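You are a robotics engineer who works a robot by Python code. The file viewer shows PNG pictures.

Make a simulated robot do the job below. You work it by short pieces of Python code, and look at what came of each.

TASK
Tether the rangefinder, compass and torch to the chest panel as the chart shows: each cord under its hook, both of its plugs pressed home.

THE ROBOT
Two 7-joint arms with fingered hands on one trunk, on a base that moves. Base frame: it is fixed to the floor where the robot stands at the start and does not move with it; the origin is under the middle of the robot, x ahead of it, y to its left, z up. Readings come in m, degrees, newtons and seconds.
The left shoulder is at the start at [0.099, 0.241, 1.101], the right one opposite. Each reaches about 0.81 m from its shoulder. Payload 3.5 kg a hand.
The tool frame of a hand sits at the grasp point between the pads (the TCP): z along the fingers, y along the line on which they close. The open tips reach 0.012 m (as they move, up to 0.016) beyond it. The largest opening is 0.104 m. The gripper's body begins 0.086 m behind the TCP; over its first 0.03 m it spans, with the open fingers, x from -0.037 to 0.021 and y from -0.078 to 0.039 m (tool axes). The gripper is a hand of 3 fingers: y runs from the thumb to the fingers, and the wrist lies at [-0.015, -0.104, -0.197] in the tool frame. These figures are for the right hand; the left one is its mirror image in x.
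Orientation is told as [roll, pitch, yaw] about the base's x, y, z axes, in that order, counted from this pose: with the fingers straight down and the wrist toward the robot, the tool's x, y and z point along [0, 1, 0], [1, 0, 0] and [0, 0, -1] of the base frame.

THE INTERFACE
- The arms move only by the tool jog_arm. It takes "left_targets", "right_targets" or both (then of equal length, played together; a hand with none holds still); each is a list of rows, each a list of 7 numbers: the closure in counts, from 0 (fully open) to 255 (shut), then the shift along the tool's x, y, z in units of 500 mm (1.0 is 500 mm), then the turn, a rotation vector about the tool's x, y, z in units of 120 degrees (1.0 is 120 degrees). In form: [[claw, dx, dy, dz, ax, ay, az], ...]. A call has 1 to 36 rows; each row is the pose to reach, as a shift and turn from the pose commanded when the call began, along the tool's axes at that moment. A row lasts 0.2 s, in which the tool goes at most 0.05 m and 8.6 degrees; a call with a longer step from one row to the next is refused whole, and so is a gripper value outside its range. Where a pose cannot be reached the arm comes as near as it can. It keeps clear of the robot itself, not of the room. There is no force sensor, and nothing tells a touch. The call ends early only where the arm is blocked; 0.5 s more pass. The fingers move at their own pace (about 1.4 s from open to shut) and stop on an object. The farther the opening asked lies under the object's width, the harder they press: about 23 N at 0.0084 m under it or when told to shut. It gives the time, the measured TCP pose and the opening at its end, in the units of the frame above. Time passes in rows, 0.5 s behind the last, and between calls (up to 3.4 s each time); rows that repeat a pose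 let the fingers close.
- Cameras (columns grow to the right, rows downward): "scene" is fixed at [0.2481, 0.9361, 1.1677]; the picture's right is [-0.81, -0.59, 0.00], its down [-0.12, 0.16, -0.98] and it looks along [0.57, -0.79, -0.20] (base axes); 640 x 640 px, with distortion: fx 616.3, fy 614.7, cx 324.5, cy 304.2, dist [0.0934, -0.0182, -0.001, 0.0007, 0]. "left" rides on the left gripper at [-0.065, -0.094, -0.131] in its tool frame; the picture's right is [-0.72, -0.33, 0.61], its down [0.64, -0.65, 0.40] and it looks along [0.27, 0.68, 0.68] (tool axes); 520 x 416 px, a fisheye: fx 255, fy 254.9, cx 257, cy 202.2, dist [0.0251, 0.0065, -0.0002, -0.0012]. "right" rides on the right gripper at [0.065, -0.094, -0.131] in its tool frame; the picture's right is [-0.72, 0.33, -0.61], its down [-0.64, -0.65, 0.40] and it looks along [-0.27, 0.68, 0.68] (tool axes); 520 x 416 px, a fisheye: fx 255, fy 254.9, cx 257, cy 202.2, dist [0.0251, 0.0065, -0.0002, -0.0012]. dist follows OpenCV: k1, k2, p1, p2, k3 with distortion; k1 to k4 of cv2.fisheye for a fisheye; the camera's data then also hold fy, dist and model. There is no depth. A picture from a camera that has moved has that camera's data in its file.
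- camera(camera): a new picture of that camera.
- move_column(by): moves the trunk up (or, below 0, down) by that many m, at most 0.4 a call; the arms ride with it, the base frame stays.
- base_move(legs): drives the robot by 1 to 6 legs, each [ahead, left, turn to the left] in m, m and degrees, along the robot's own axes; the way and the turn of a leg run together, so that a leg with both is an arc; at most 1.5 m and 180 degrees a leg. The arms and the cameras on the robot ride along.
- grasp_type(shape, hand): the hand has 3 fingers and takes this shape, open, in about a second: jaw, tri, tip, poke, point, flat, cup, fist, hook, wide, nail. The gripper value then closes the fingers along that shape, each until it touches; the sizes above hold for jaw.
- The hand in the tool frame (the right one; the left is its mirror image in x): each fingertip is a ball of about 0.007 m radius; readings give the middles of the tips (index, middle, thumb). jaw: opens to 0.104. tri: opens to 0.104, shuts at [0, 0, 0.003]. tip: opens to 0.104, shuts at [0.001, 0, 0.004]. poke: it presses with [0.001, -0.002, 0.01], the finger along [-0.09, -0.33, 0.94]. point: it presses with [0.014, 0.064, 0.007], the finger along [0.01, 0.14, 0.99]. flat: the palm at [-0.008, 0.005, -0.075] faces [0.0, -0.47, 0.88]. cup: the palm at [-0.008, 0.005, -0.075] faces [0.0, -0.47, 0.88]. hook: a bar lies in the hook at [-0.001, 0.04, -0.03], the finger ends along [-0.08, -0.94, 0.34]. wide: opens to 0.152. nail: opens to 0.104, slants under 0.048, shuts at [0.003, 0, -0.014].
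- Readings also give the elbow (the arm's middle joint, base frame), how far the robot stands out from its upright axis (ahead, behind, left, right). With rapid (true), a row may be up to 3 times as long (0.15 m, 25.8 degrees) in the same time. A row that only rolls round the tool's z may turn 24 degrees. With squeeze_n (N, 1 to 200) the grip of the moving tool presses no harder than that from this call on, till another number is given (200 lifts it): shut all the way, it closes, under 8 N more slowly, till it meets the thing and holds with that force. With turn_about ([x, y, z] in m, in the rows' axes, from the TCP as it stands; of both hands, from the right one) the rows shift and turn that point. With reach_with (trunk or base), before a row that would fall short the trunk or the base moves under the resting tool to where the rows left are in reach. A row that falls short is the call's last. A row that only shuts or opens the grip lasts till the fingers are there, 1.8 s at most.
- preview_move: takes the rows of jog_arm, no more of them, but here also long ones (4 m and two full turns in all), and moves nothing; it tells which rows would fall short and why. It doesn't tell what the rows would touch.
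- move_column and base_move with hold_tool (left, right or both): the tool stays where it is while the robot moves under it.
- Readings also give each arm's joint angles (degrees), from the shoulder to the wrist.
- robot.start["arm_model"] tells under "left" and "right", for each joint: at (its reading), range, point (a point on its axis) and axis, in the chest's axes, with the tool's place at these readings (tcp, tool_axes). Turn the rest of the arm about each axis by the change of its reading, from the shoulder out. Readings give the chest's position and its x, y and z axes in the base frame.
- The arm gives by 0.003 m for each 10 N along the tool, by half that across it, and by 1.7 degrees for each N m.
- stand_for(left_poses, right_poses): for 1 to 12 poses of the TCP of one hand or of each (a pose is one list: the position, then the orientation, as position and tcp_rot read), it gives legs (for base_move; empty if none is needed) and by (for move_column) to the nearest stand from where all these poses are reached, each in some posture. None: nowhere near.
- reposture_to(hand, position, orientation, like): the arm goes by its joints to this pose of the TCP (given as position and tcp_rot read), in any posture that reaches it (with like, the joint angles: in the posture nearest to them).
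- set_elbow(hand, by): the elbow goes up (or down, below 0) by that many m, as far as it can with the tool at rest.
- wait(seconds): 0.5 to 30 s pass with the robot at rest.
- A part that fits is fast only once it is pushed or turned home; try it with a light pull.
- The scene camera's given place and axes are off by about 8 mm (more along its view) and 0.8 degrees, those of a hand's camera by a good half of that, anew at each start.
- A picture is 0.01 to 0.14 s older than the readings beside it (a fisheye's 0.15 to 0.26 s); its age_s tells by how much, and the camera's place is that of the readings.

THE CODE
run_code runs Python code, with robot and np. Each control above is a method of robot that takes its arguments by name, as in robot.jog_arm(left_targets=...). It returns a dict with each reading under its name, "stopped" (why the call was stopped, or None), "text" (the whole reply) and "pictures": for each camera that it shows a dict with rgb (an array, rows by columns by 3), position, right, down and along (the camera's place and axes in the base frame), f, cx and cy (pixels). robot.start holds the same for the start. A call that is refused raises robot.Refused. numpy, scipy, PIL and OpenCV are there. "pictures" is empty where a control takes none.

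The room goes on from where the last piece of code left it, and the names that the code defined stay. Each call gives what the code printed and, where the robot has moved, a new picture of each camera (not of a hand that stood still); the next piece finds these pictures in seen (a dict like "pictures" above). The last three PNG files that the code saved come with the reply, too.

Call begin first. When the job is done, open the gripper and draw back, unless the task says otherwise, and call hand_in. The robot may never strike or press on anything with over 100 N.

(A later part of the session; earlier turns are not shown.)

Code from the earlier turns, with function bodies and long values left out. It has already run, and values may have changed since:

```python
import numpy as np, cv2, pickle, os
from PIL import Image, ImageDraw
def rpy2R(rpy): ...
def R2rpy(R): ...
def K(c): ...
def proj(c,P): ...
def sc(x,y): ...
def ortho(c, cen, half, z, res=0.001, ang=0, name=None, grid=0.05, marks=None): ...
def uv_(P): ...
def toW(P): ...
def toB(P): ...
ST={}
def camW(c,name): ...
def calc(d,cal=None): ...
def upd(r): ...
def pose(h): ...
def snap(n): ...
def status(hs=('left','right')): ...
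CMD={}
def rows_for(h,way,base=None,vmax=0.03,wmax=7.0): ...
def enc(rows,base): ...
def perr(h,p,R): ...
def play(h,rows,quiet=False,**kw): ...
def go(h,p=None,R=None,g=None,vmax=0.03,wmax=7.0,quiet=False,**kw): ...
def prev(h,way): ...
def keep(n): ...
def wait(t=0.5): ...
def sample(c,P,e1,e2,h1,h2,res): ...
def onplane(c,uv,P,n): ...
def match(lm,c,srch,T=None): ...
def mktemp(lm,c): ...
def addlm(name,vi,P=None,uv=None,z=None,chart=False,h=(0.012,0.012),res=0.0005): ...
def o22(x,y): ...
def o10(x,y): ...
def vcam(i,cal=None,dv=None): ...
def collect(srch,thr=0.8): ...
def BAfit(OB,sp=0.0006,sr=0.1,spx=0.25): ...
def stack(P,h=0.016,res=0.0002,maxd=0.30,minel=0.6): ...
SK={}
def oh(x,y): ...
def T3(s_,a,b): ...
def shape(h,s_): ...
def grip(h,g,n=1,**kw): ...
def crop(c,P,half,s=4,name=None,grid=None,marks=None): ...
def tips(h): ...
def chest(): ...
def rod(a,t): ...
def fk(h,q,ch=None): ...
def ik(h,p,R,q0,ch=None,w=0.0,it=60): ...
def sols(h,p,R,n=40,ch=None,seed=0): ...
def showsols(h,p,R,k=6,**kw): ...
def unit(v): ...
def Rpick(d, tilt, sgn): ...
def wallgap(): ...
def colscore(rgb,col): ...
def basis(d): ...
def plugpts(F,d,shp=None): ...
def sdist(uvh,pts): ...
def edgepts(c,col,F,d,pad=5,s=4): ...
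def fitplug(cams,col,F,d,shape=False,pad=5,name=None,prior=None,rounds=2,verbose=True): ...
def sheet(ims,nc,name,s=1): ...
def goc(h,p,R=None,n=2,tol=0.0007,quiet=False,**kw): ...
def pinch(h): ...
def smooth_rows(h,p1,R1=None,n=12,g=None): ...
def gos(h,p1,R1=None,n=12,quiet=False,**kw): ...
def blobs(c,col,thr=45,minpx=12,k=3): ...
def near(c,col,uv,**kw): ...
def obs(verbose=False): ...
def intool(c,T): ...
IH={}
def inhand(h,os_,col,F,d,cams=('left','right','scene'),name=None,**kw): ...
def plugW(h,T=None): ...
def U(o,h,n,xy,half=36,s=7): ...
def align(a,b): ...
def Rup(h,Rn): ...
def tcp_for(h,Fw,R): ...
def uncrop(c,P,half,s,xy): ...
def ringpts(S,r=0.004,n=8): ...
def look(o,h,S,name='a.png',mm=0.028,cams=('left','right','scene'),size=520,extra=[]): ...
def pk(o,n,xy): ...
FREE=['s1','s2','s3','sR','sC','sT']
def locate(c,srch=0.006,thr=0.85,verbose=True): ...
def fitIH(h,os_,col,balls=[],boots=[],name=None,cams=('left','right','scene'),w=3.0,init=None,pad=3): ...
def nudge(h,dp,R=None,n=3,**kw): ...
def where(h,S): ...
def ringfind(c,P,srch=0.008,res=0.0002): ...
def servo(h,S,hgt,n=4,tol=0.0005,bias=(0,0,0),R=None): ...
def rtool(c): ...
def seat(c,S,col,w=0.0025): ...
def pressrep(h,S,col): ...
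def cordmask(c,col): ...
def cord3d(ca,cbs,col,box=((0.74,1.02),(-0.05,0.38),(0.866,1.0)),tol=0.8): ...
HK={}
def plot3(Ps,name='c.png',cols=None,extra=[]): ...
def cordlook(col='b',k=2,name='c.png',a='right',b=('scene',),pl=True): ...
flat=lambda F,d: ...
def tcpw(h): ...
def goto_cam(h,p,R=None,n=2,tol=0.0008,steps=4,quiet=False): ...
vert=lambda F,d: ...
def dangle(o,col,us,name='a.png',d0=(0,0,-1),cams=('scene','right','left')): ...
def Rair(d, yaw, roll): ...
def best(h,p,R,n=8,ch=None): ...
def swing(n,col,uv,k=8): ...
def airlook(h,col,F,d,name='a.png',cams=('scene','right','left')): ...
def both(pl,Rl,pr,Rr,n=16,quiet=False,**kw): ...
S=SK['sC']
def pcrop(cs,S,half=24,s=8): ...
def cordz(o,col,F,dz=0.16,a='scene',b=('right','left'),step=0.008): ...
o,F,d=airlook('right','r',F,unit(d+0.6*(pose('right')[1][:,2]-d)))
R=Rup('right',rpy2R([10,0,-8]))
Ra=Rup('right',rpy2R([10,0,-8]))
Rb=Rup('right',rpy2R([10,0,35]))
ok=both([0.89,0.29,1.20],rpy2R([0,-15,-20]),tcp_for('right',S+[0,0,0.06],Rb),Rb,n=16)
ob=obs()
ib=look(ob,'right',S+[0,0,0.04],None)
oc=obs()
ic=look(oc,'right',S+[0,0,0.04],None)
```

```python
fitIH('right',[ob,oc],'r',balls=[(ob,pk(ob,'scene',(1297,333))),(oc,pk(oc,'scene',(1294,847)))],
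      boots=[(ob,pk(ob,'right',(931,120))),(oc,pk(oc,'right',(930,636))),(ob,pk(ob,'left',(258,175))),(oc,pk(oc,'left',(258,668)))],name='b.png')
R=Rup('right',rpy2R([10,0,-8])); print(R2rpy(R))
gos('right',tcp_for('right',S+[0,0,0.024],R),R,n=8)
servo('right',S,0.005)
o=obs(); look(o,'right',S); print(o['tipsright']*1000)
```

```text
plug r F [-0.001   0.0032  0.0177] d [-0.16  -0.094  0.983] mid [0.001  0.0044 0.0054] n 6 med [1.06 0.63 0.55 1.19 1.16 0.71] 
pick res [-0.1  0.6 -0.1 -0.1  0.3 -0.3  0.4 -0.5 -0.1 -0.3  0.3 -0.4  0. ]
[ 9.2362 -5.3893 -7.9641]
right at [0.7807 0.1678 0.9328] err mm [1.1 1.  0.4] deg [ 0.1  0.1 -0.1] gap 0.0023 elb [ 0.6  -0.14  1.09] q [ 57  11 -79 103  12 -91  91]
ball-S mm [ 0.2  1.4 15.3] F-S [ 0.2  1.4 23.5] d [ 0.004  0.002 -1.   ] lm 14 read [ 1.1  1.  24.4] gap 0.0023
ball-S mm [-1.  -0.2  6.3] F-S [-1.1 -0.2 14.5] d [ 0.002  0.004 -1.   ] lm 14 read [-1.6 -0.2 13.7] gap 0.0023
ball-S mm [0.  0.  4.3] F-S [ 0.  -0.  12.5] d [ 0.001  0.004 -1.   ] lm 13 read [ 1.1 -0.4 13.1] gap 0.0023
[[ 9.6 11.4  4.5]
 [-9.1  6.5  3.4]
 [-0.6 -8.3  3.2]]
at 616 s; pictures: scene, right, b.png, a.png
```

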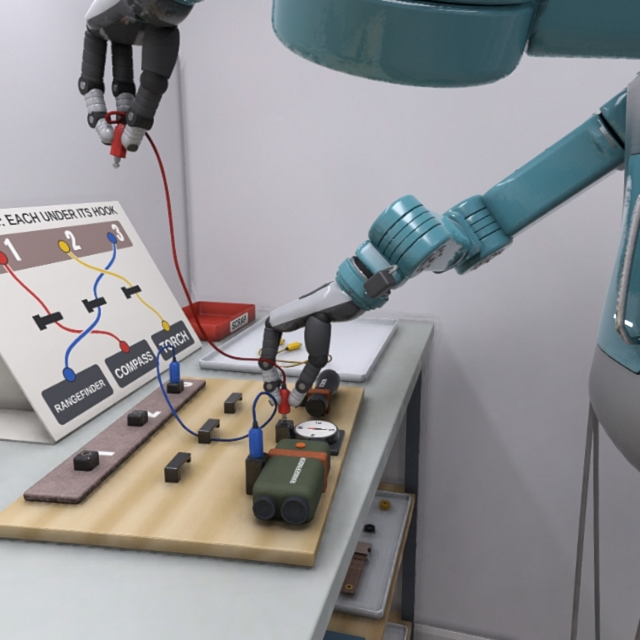

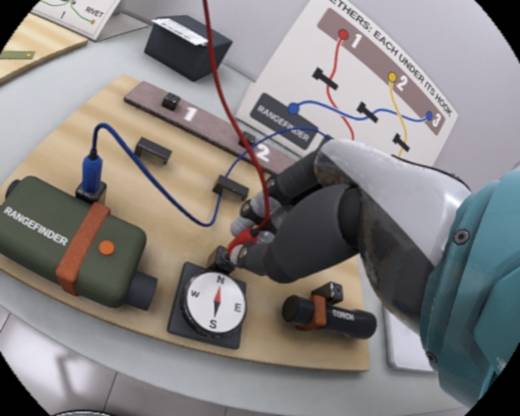

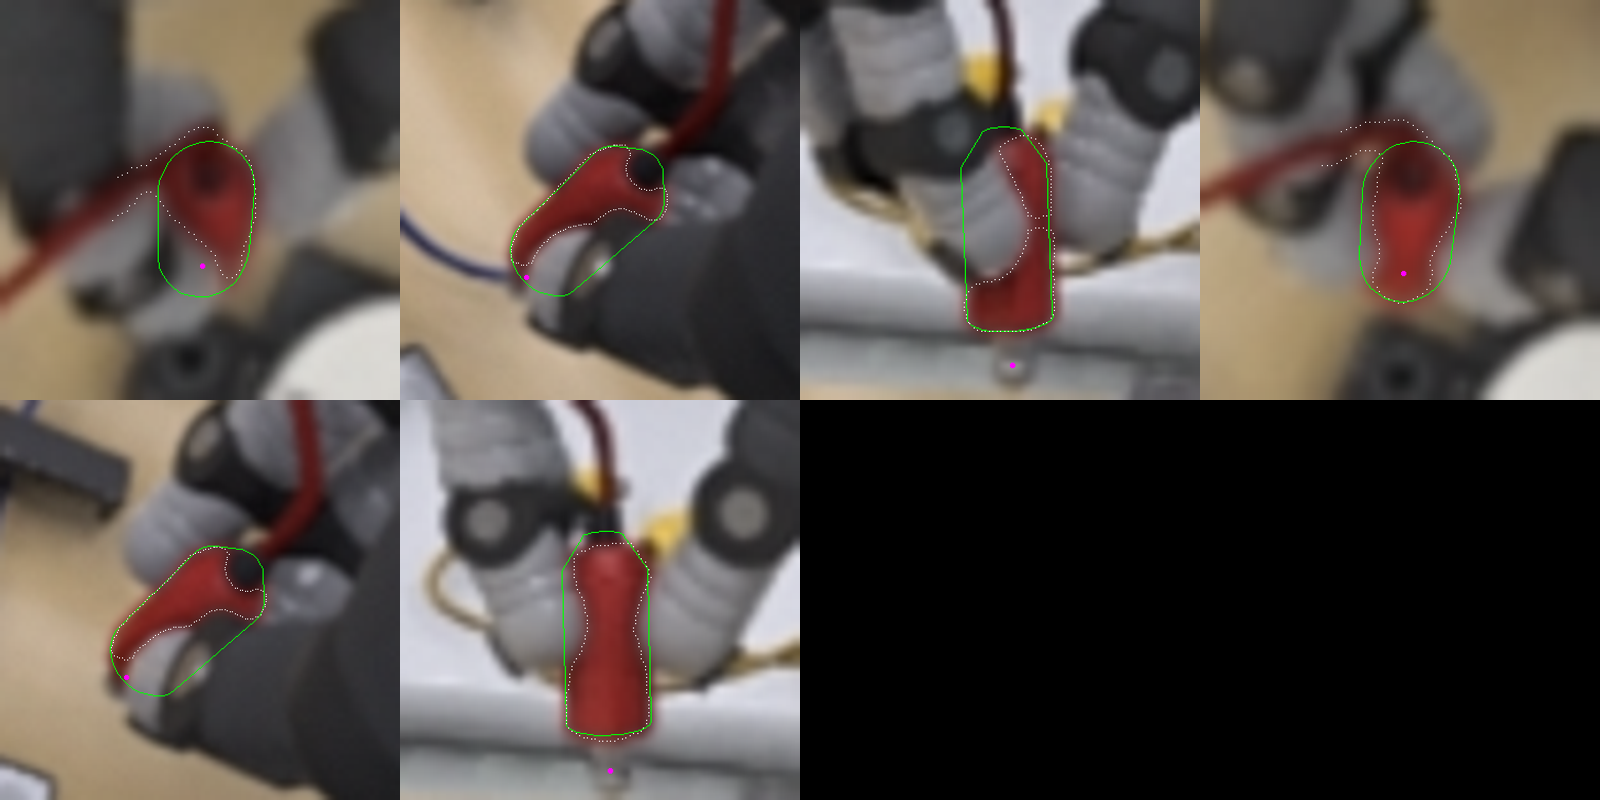

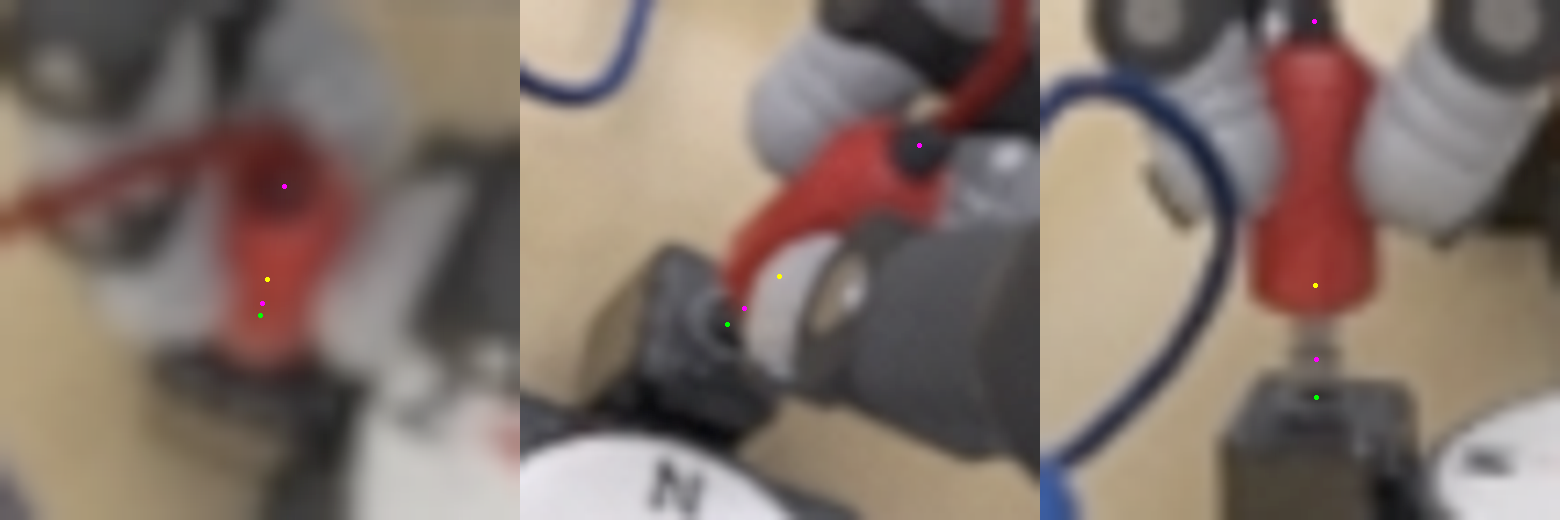

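```python
ims=[]
for i in range(5):
    nudge('right',[0,0,-0.0025],n=2); ims.append(pcrop(pressrep('right',S,'r'),S))
    if np.array(ST['right_fingertips'])[2,1]>-0.006: print('lost?'); break
o=obs(); look(o,'right',S,'b.png'); sheet(ims,5,'a.png')
```

```text
[ 0.6 -0.5 10.3] cmd [ 0.6 -1.3 10.2] [[9.6, 11.4, 4.5], [-9.1, 6.5, 3.4], [-0.6, -8.3, 3.2]] [7.2, 37.2]
[ 0.3 -0.4  7.9] cmd [ 0.6 -1.3  7.7] [[9.6, 11.4, 4.5], [-7.8, 6.0, 3.3], [-0.6, -8.3, 3.2]] [5.6, 35.6]
[ 0.4 -0.5  7.5] cmd [ 0.6 -1.3  5.2] [[9.6, 11.4, 4.5], [-7.8, 6.0, 3.3], [0.0, -7.0, 2.7]] [4.4, 34.4]
[ 0.4 -0.7  5.4] cmd [ 0.6 -1.3  2.7] [[9.6, 11.4, 4.5], [-7.8, 6.0, 3.3], [0.0, -7.0, 2.7]] [3.4, 33.6]
[ 0.7 -0.6  4.7] cmd [ 0.6 -1.3  0.2] [[9.6, 11.4, 4.5], [-7.8, 6.0, 3.3], [0.0, -7.0, 2.7]] [2.4, 32.8]
at 620 s; pictures: scene, right, b.png, a.png
```

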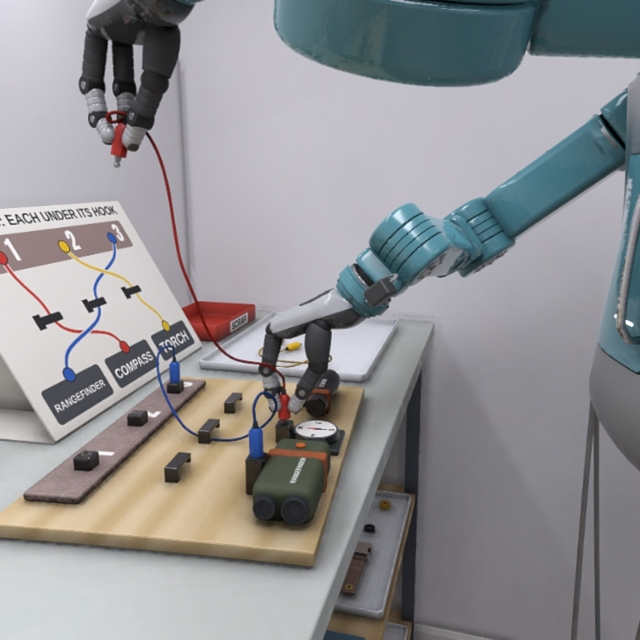

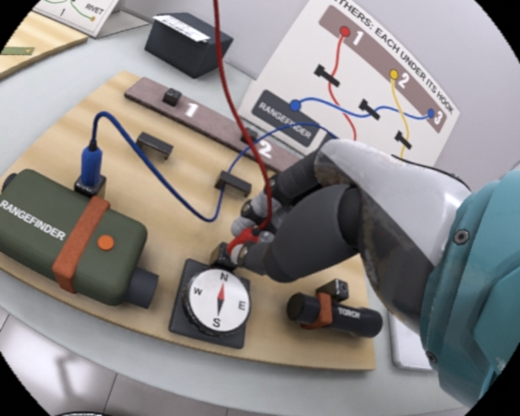

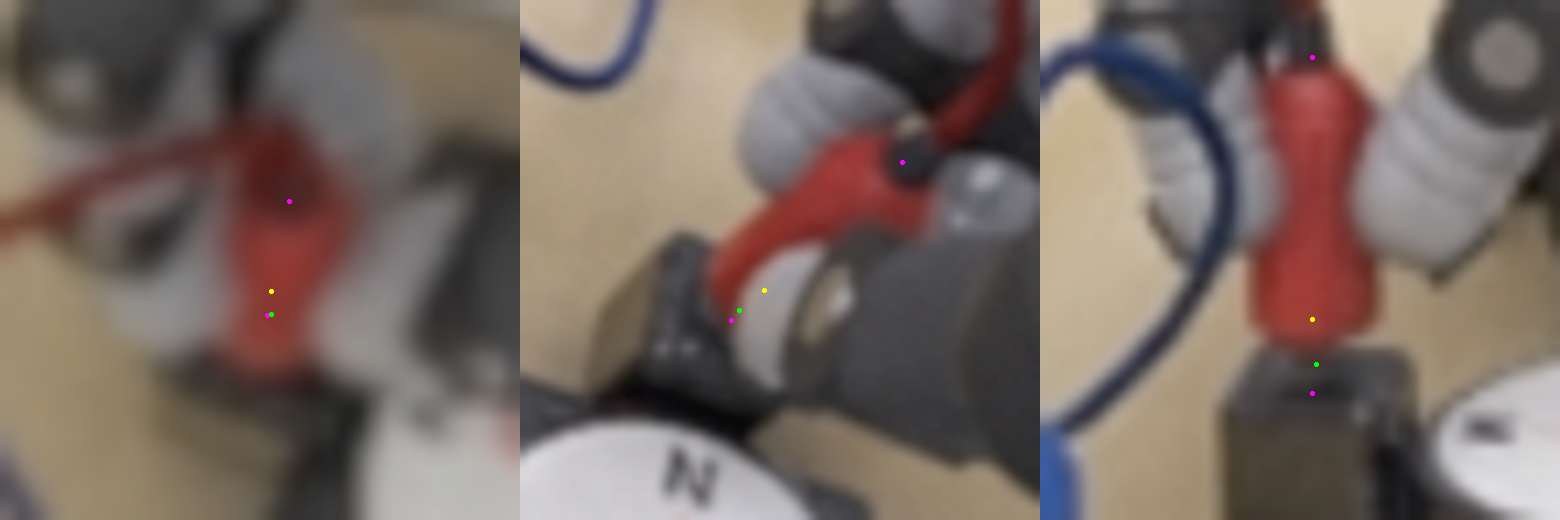

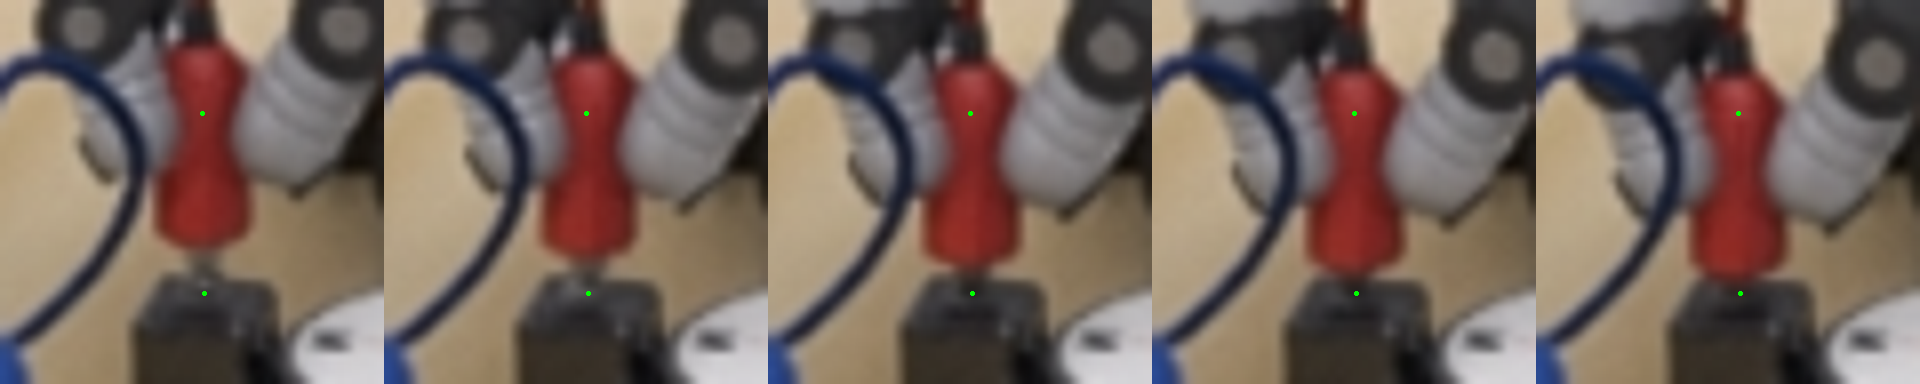

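```python
o2=obs()
a=crop(oc['scene'],S+[-0.01,0,0.005],40,9); b=crop(o2['scene'],S+[-0.01,0,0.005],40,9)
sheet([a,b],2,'a.png')
def shiftof(c1,c2,P,half=8):
    u=proj(c1,P).astype(int); g=lambda c,h_:cv2.resize(c['rgb'][u[1]-h_:u[1]+h_,u[0]-h_:u[0]+h_].astype(np.float32),None,fx=8,fy=8,interpolation=cv2.INTER_CUBIC)
    M=cv2.matchTemplate(g(c2,half+4),g(c1,half),cv2.TM_CCOEFF_NORMED); i,j=np.unravel_index(M.argmax(),M.shape); return (j-32)/8,(i-32)/8,round(float(M.max()),2)
for nm,P in(('sock',S+[0,0,-0.008]),('compass',S+[-0.035,0,0]),('hook2',HK[2]+[0,0,0.008]),('hook1',HK[1]+[0,0,0.008]),('s1',SK['s1'])): print(nm,shiftof(oc['scene'],o2['scene'],P))
print(seat(o2['scene'],S,'r')); where('right',S);
ims=[crop(o2[n],S+[0,0,0.012],h_,12).resize((700,700),Image.BICUBIC) for n,h_ in(('right',36),('left',18))]; sheet(ims,2,'b.png')
```

```text
sock (np.float64(0.375), np.float64(-0.375), 0.79)
compass (np.float64(0.125), np.float64(0.0), 0.99)
hook2 (np.float64(0.0), np.float64(0.0), 1.0)
hook1 (np.float64(0.0), np.float64(0.0), 1.0)
s1 (np.float64(0.0), np.float64(0.0), 1.0)
(np.float64(2.4), np.float64(32.8))
ball-S mm [ 0.7 -0.6 -3.5] F-S [ 0.6 -0.6  4.7] d [ 0.005  0.006 -1.   ] lm 13 read [ 0.4 -1.5  3.2] gap 0.0019
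at 620 s; pictures: a.png, b.png
```

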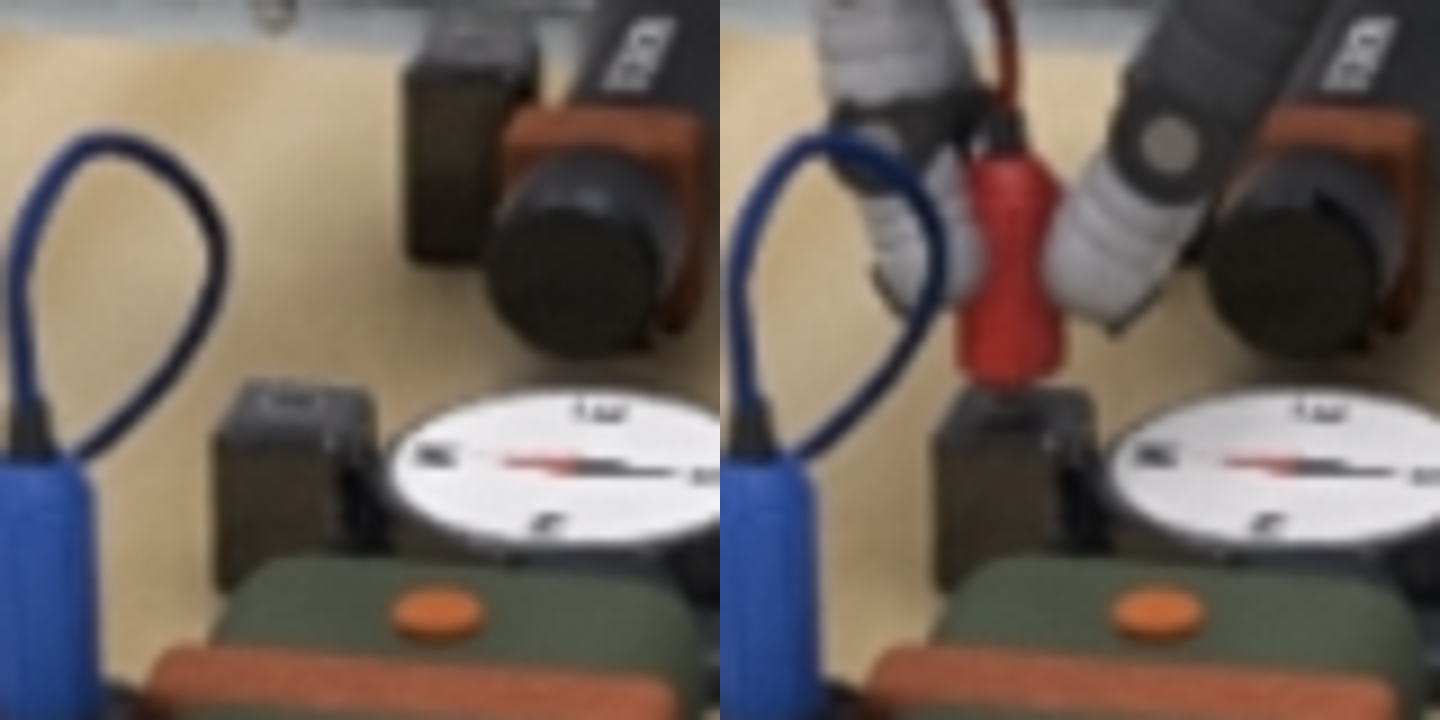

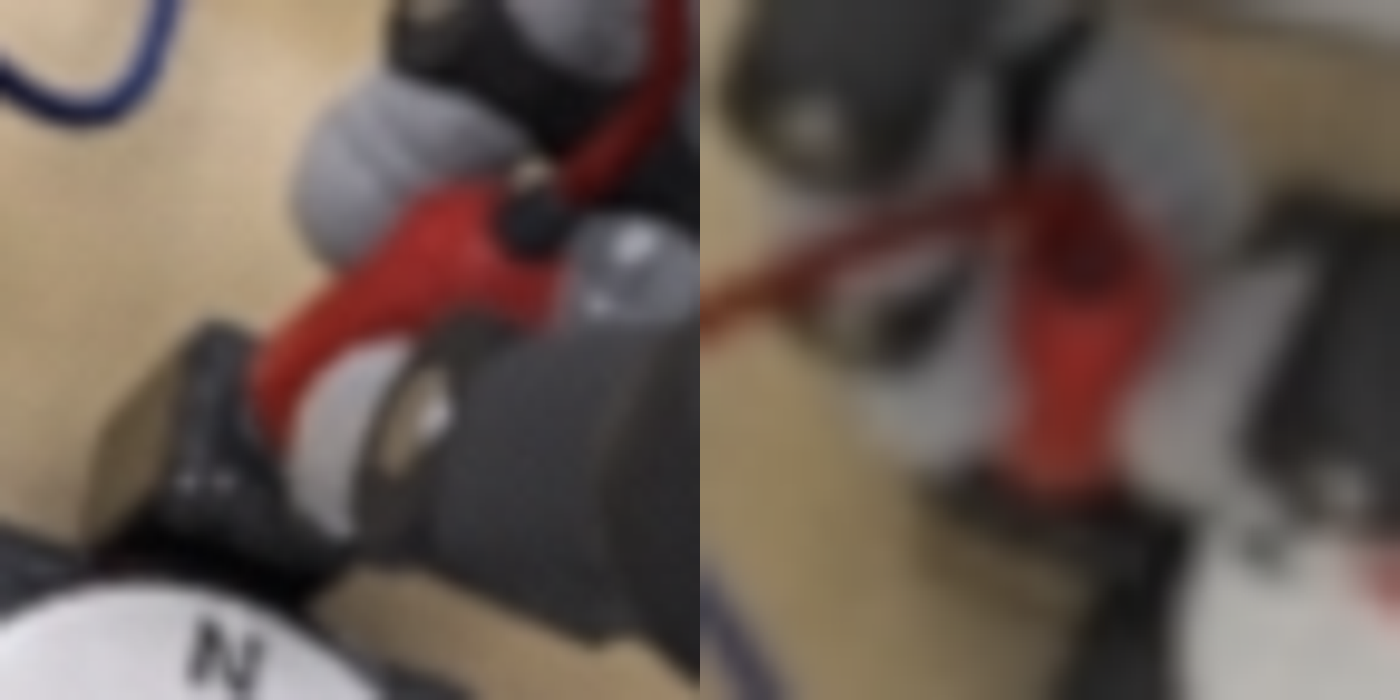

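```python
ims=[]
for i in range(4):
    nudge('right',[0,0.0002,-0.002],n=2); ims.append(pcrop(pressrep('right',S,'r'),S))
sheet(ims,4,'a.png')
```

```text
[ 1.  -0.4  3.5] cmd [ 0.6 -1.1 -1.8] [[9.6, 11.4, 4.5], [-7.8, 6.0, 3.3], [0.0, -7.0, 2.7]] [1.6, 31.8]
[1.  0.1 0.5] cmd [ 0.6 -0.9 -3.8] [[9.6, 11.4, 4.5], [-7.8, 6.0, 3.3], [0.0, -7.0, 2.7]] [-2.4, 27.8]
[ 1.   0.1 -0.4] cmd [ 0.6 -0.7 -5.8] [[9.6, 11.4, 4.5], [-8.5, 6.2, 1.4], [0.0, -7.0, 2.7]] [-2.4, 27.4]
[ 1.1  0.4 -0.7] cmd [ 0.6 -0.5 -7.8] [[9.6, 11.4, 4.5], [-8.5, 6.2, 1.4], [0.0, -7.0, 2.7]] [-2.8, 27.2]
at 623 s; pictures: scene, right, a.png
```

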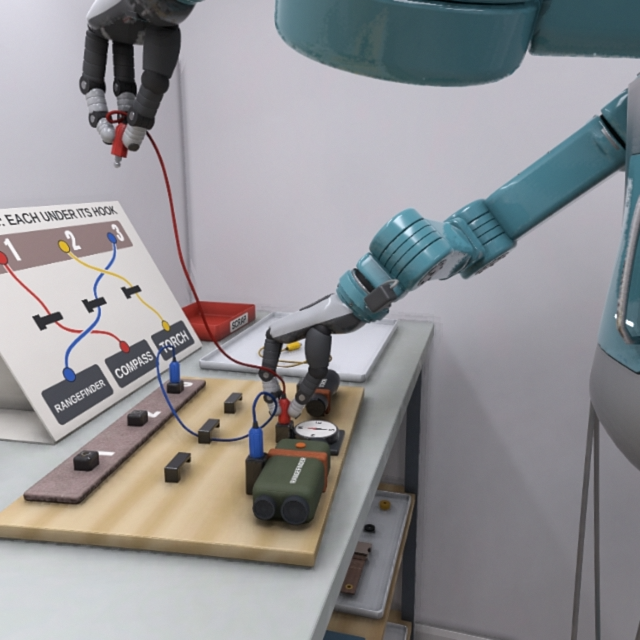

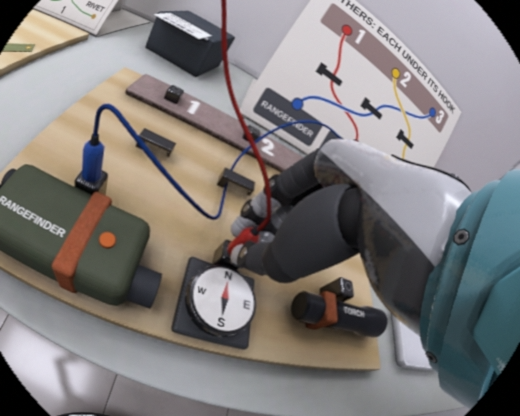

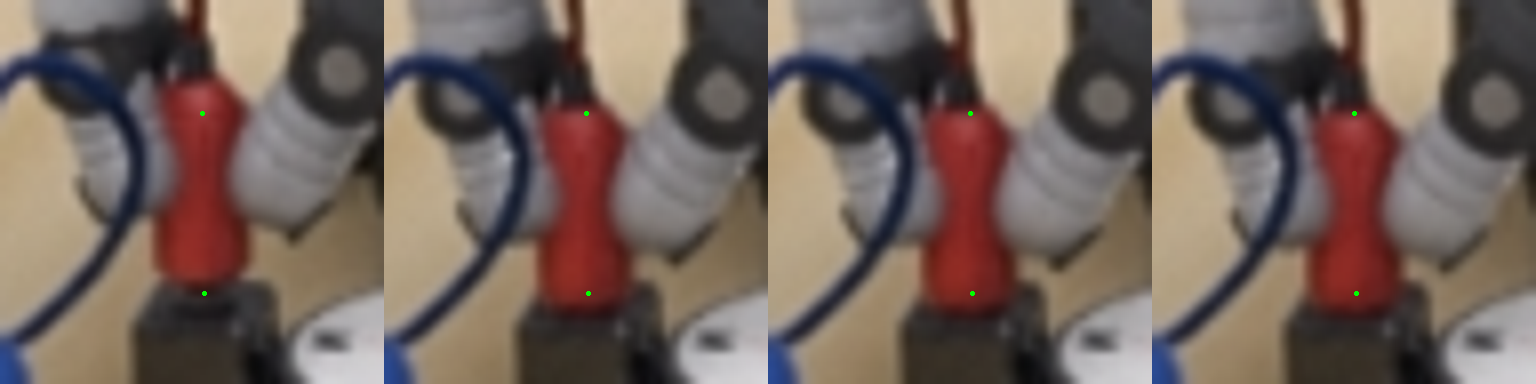

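```python
ims=[]
for dz in(0.004,0.004,0.0025):
    nudge('right',[0,0,dz],n=2); ims.append(pcrop(pressrep('right',S,'r'),S))
nudge('right',[0,0,-0.003],n=2); ims.append(pcrop(pressrep('right',S,'r'),S))
grip('right',190,n=3); ims.append(pcrop(pressrep('right',S,'r'),S))
sheet(ims,5,'a.png')
o=obs(); ims=[crop(o[n],S+[0.01,0.01,0.04],h_,6).resize((640,640),Image.BICUBIC) for n,h_ in(('scene',60),('right',90),('left',45))]; sheet(ims,3,'b.png')
```

```text
[ 0.4  0.3 -0.8] cmd [ 0.6 -0.5 -3.8] [[9.6, 11.4, 4.5], [-9.1, 5.9, 2.3], [0.0, -7.0, 2.7]] [-2.8, 27.2]
[ 0.3  0.1 -0.1] cmd [ 0.6 -0.5  0.2] [[9.6, 11.4, 4.5], [-9.1, 5.9, 2.3], [0.2, -8.3, 3.1]] [-2.8, 27.2]
[0.7 0.2 0.6] cmd [ 0.6 -0.5  2.7] [[9.9, 10.2, 4.5], [-9.1, 5.9, 2.3], [-1.3, -8.1, 2.2]] [-2.6, 27.4]
[1.  0.1 0.8] cmd [ 0.6 -0.5 -0.3] [[9.7, 10.9, 4.7], [-9.1, 5.9, 2.3], [-1.3, -8.1, 2.2]] [-2.4, 27.6]
right g 190 gap 0.027 tips [[8.9, 20.3, 4.5], [-8.6, 20.9, 3.8], [0.0, -21.2, 2.8]]
[ 1.   0.2 -0. ] cmd [ 0.6 -0.5 -0.3] [[8.9, 20.3, 4.5], [-8.6, 20.9, 3.8], [0.0, -21.2, 2.8]] [-2.4, 27.2]
at 627 s; pictures: scene, right, a.png, b.png
```

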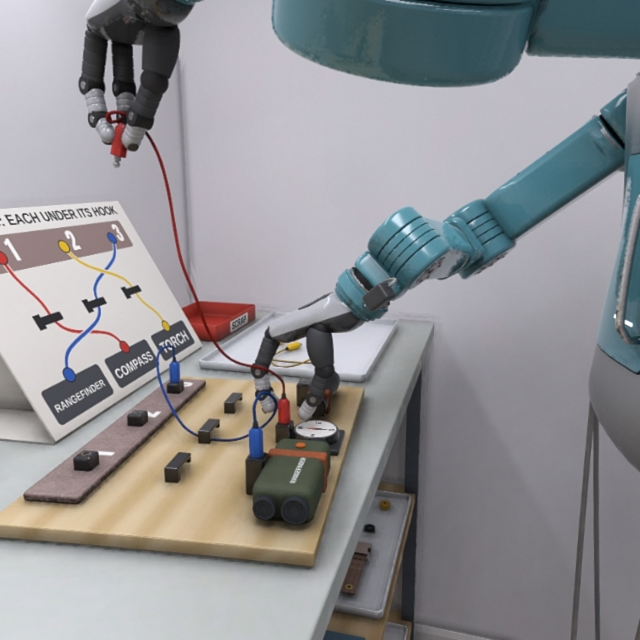

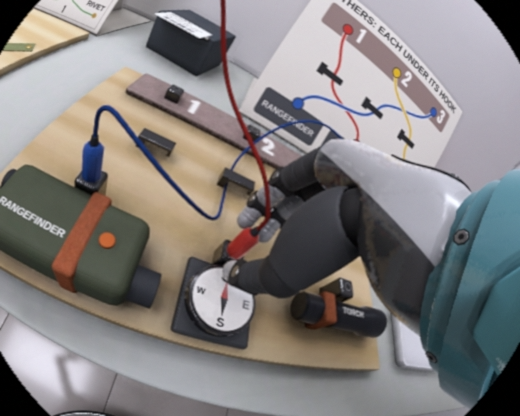

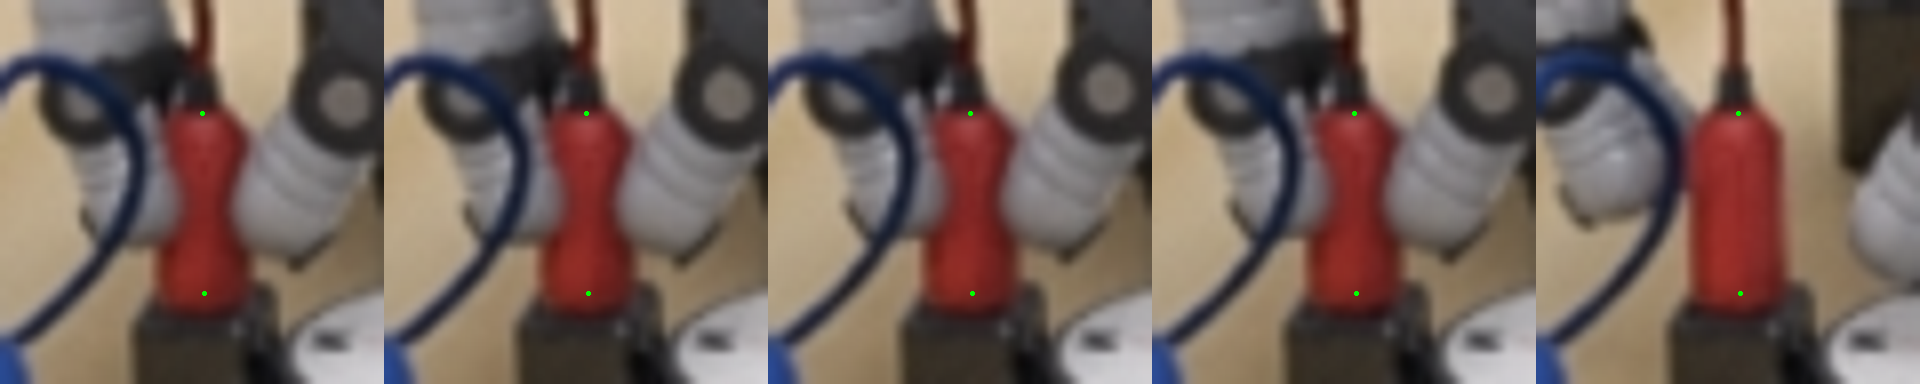

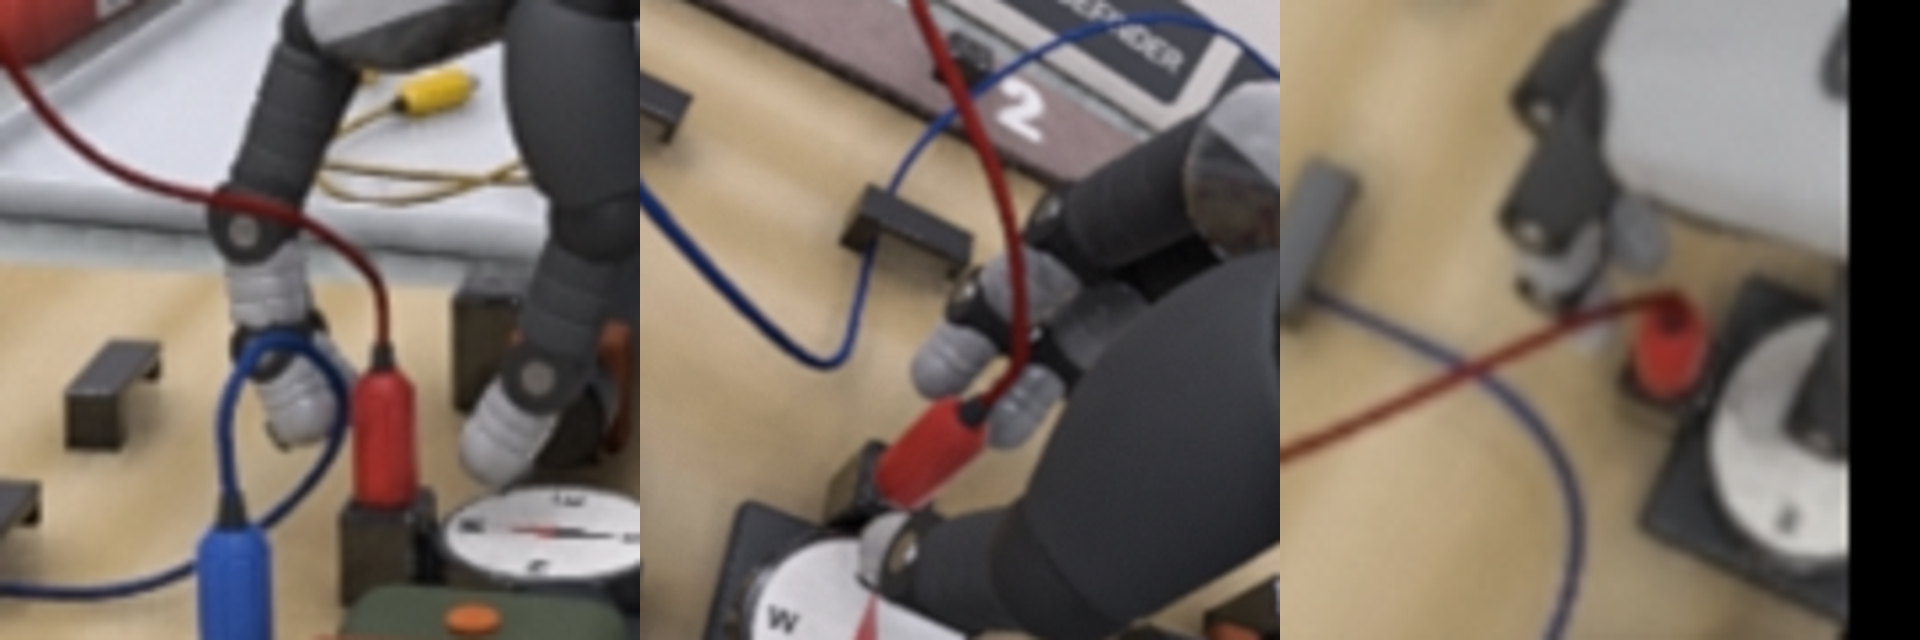

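```python
FREE.remove('sC')
nudge('right',[0,-0.035,0.03],n=6); nudge('right',[-0.005,-0.03,0.05],n=6)
gos('right',[0.79,0.07,1.02],rpy2R([30,0,15]),n=10)
def cl(col,k,a='scene',b=('right','left'),box=((0.74,1.02),(-0.05,0.38),(0.866,1.0)),half=0.10,tol=0.8):
    o=obs(); Pc=cord3d(o[a],[o[j] for j in b],col,box=box,tol=tol); plot3([Pc],'c.png',cols=[{'r':(255,0,0),'b':(0,0,255),'y':(200,150,0)}[col]],extra=list(tips('left'))+list(tips('right')))
    ims=[]
    for n in('scene','right','left'):
        c=o[n]; hf=int(np.clip(half*c['f']/np.linalg.norm(c['position']-HK[k]),40,140)); ims.append(crop(c,HK[k]+[-0.01,0,0.02],hf,4).resize((620,620),Image.BICUBIC))
    sheet(ims,3,'a.png'); return o,Pc
ok=gos('left',[0.91,0.27,1.10],rpy2R([0,-10,-10]),n=14)
o,Pc=cl('r',1)
```

```text
right at [0.7903 0.0715 1.0199] err mm [ 0.3  1.5 -0.1] deg [ 0.1 -0.1 -0.5] gap 0.027 elb [ 0.56 -0.29  1.13] q [ 59  43 -61 113  56 -57  59]
left at [0.9099 0.2699 1.1003] err mm [-0.1 -0.1  0.3] deg [-0.1 -0.1 -0.4] gap 0.0002 elb [0.62 0.53 1.21] q [ 82  36 -70  99  45 -73  51]
at 636 s; pictures: scene, right, left, c.png, a.png
```

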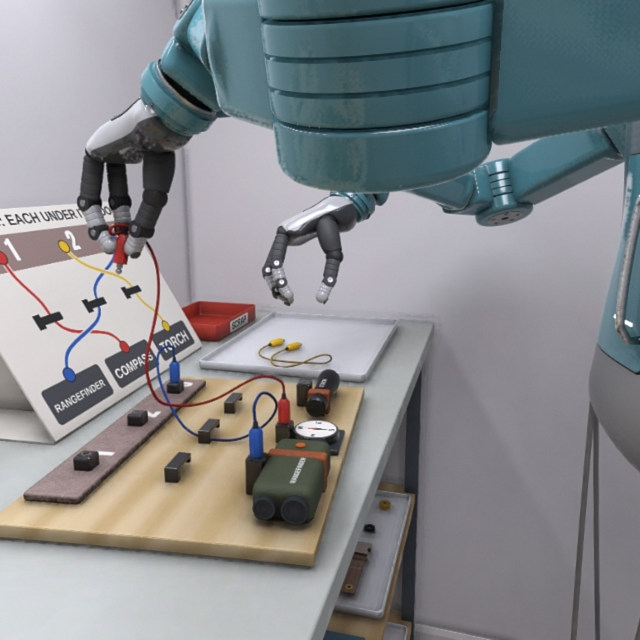

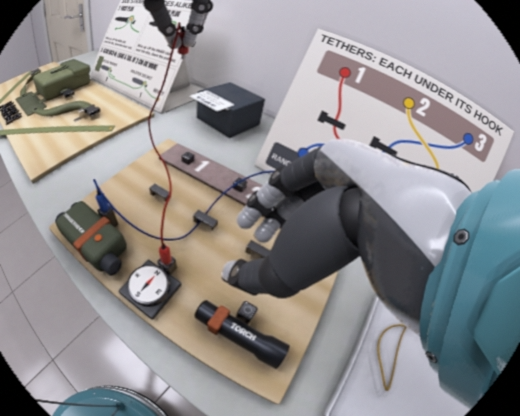

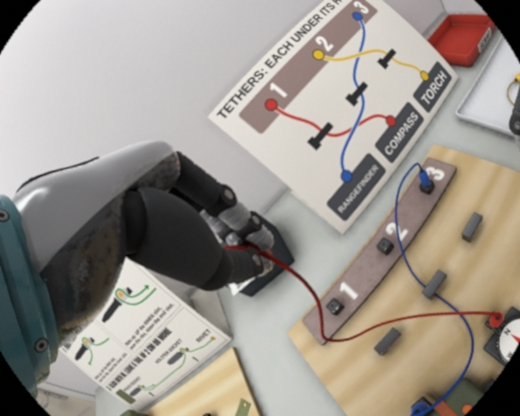

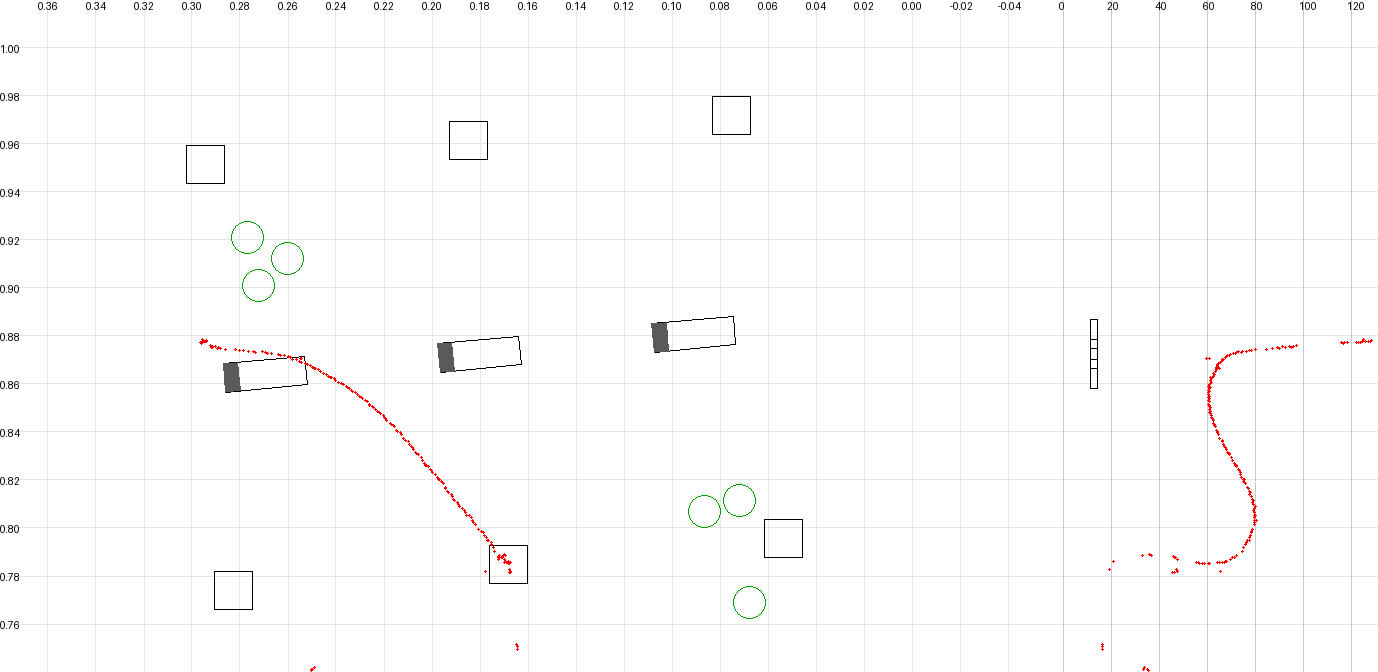

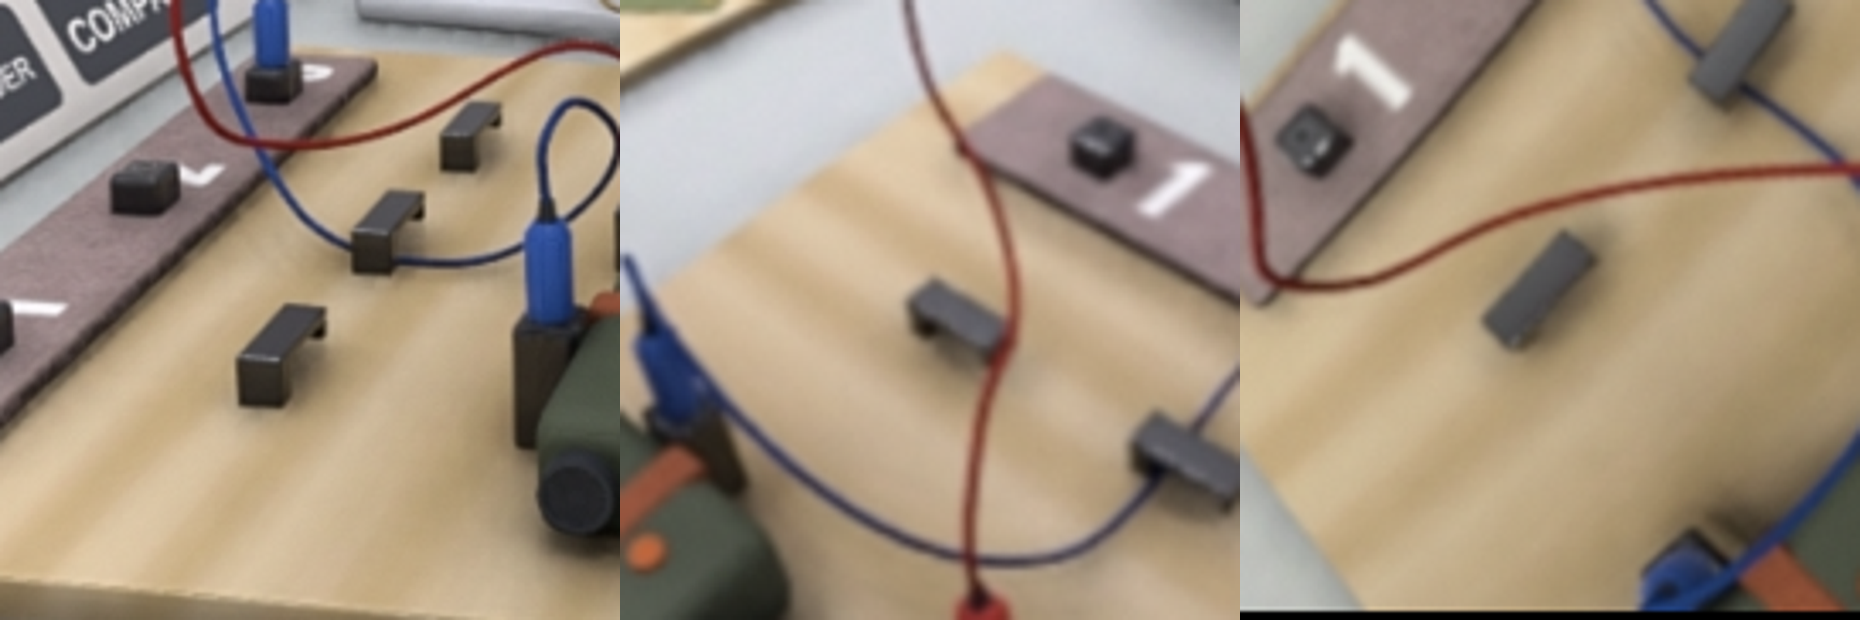

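```python
ok=gos('left',[0.915,0.215,1.04],rpy2R([0,-10,-10]),n=14)
o,Pc=cl('r',1)
```

```text
left at [0.9148 0.2134 1.0414] err mm [-0.2 -1.6  1.4] deg [-0.  -0.1 -0.5] gap 0.0002 elb [0.63 0.49 1.18] q [ 77  27 -74  93  36 -70  57]
at 639 s; pictures: scene, left, c.png, a.png
```

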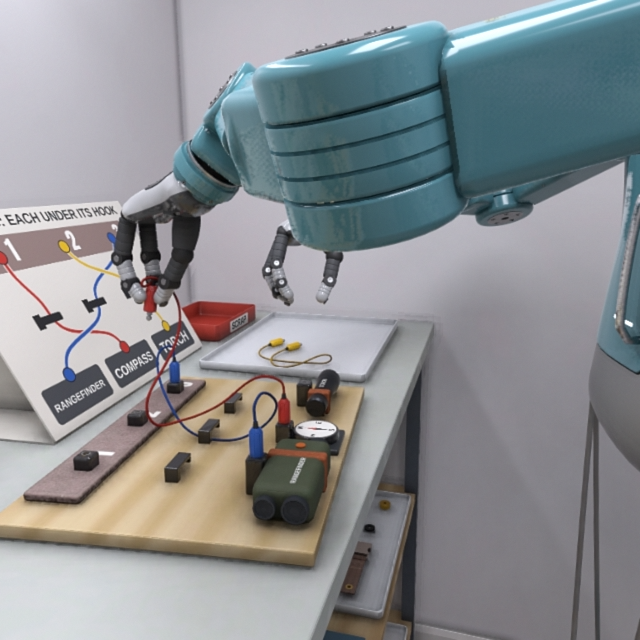

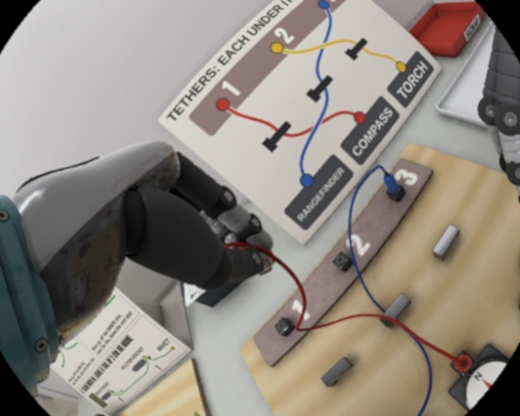

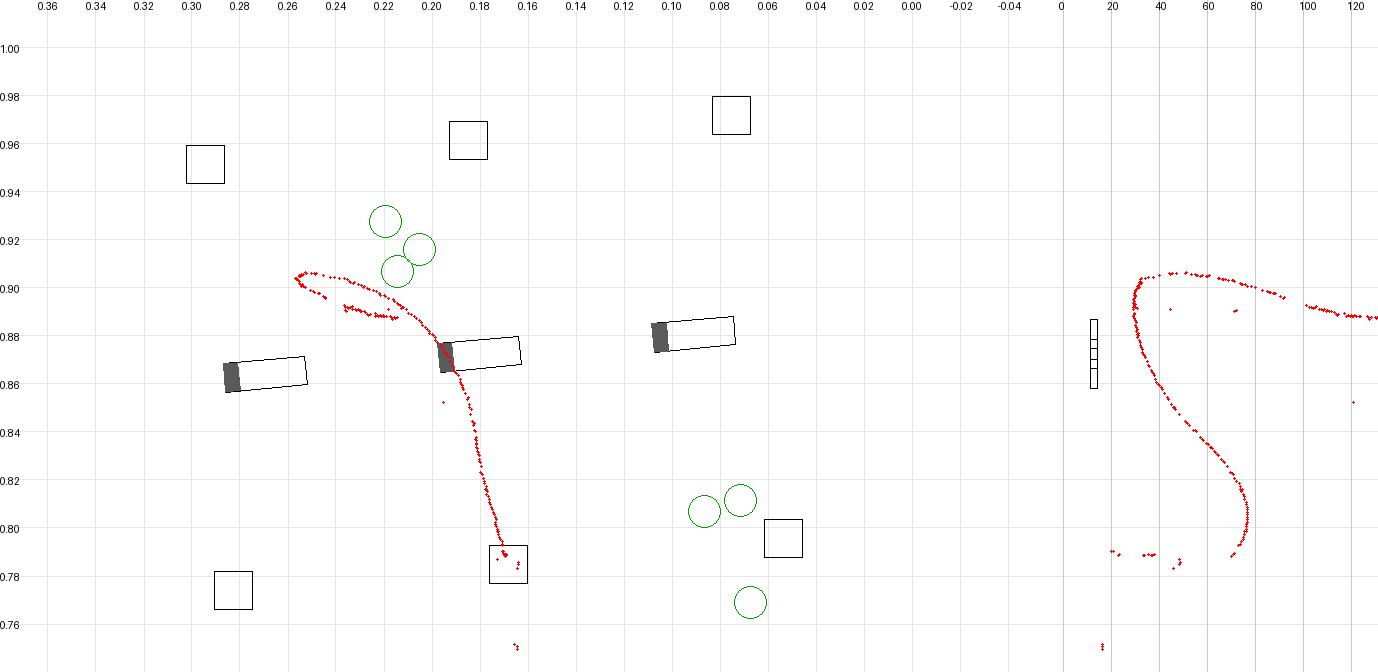

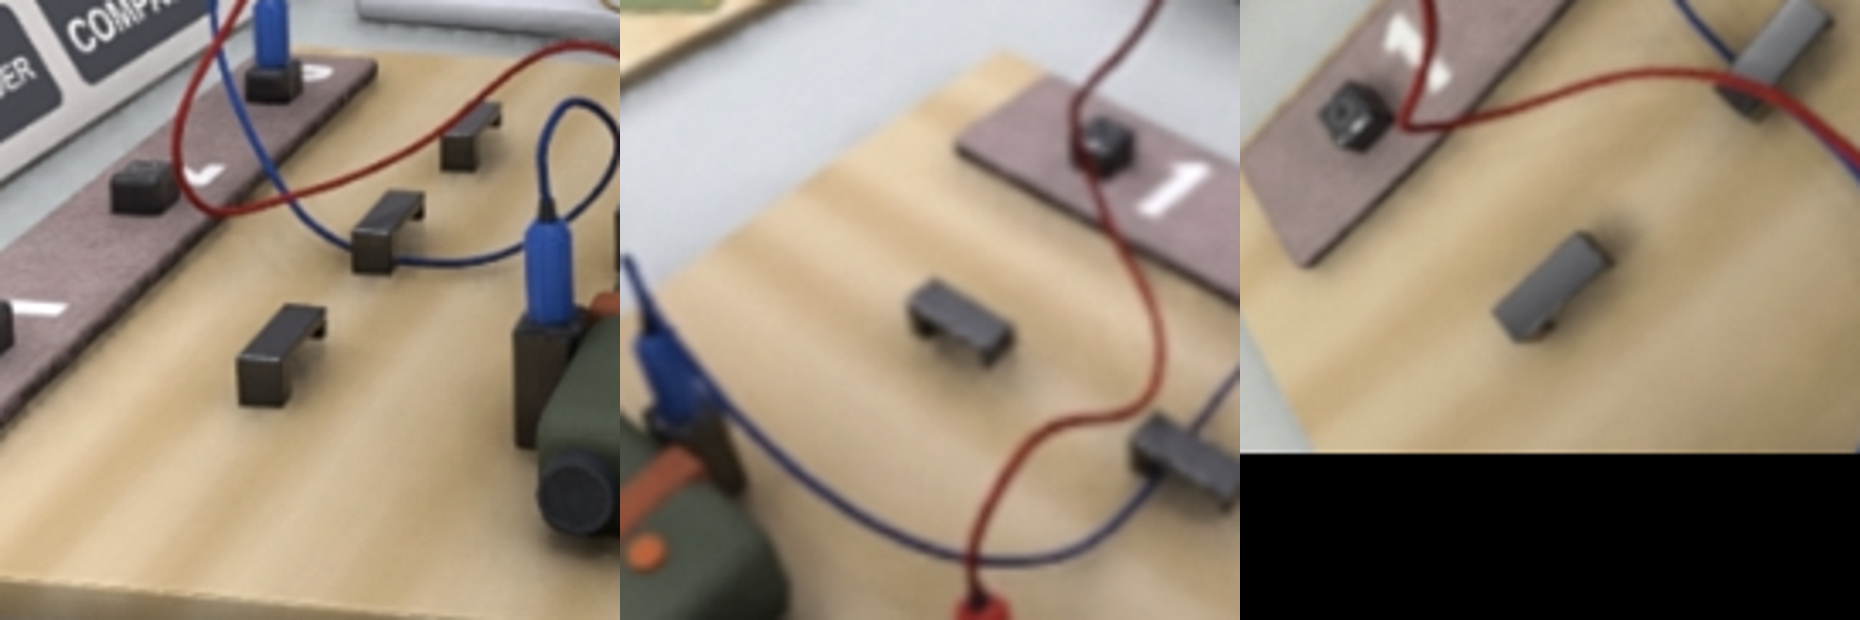

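```python
ok=gos('left',[0.908,0.238,1.0],rpy2R([0,-10,-10]),n=12)
o,Pc=cl('r',1)
```

```text
left at [0.9082 0.2377 1.0009] err mm [ 0.2 -0.3  0.9] deg [-0.1 -0.1 -0.4] gap 0.0002 elb [0.62 0.51 1.16] q [ 72  31 -75  95  32 -66  58]
at 642 s; pictures: scene, left, c.png, a.png
```

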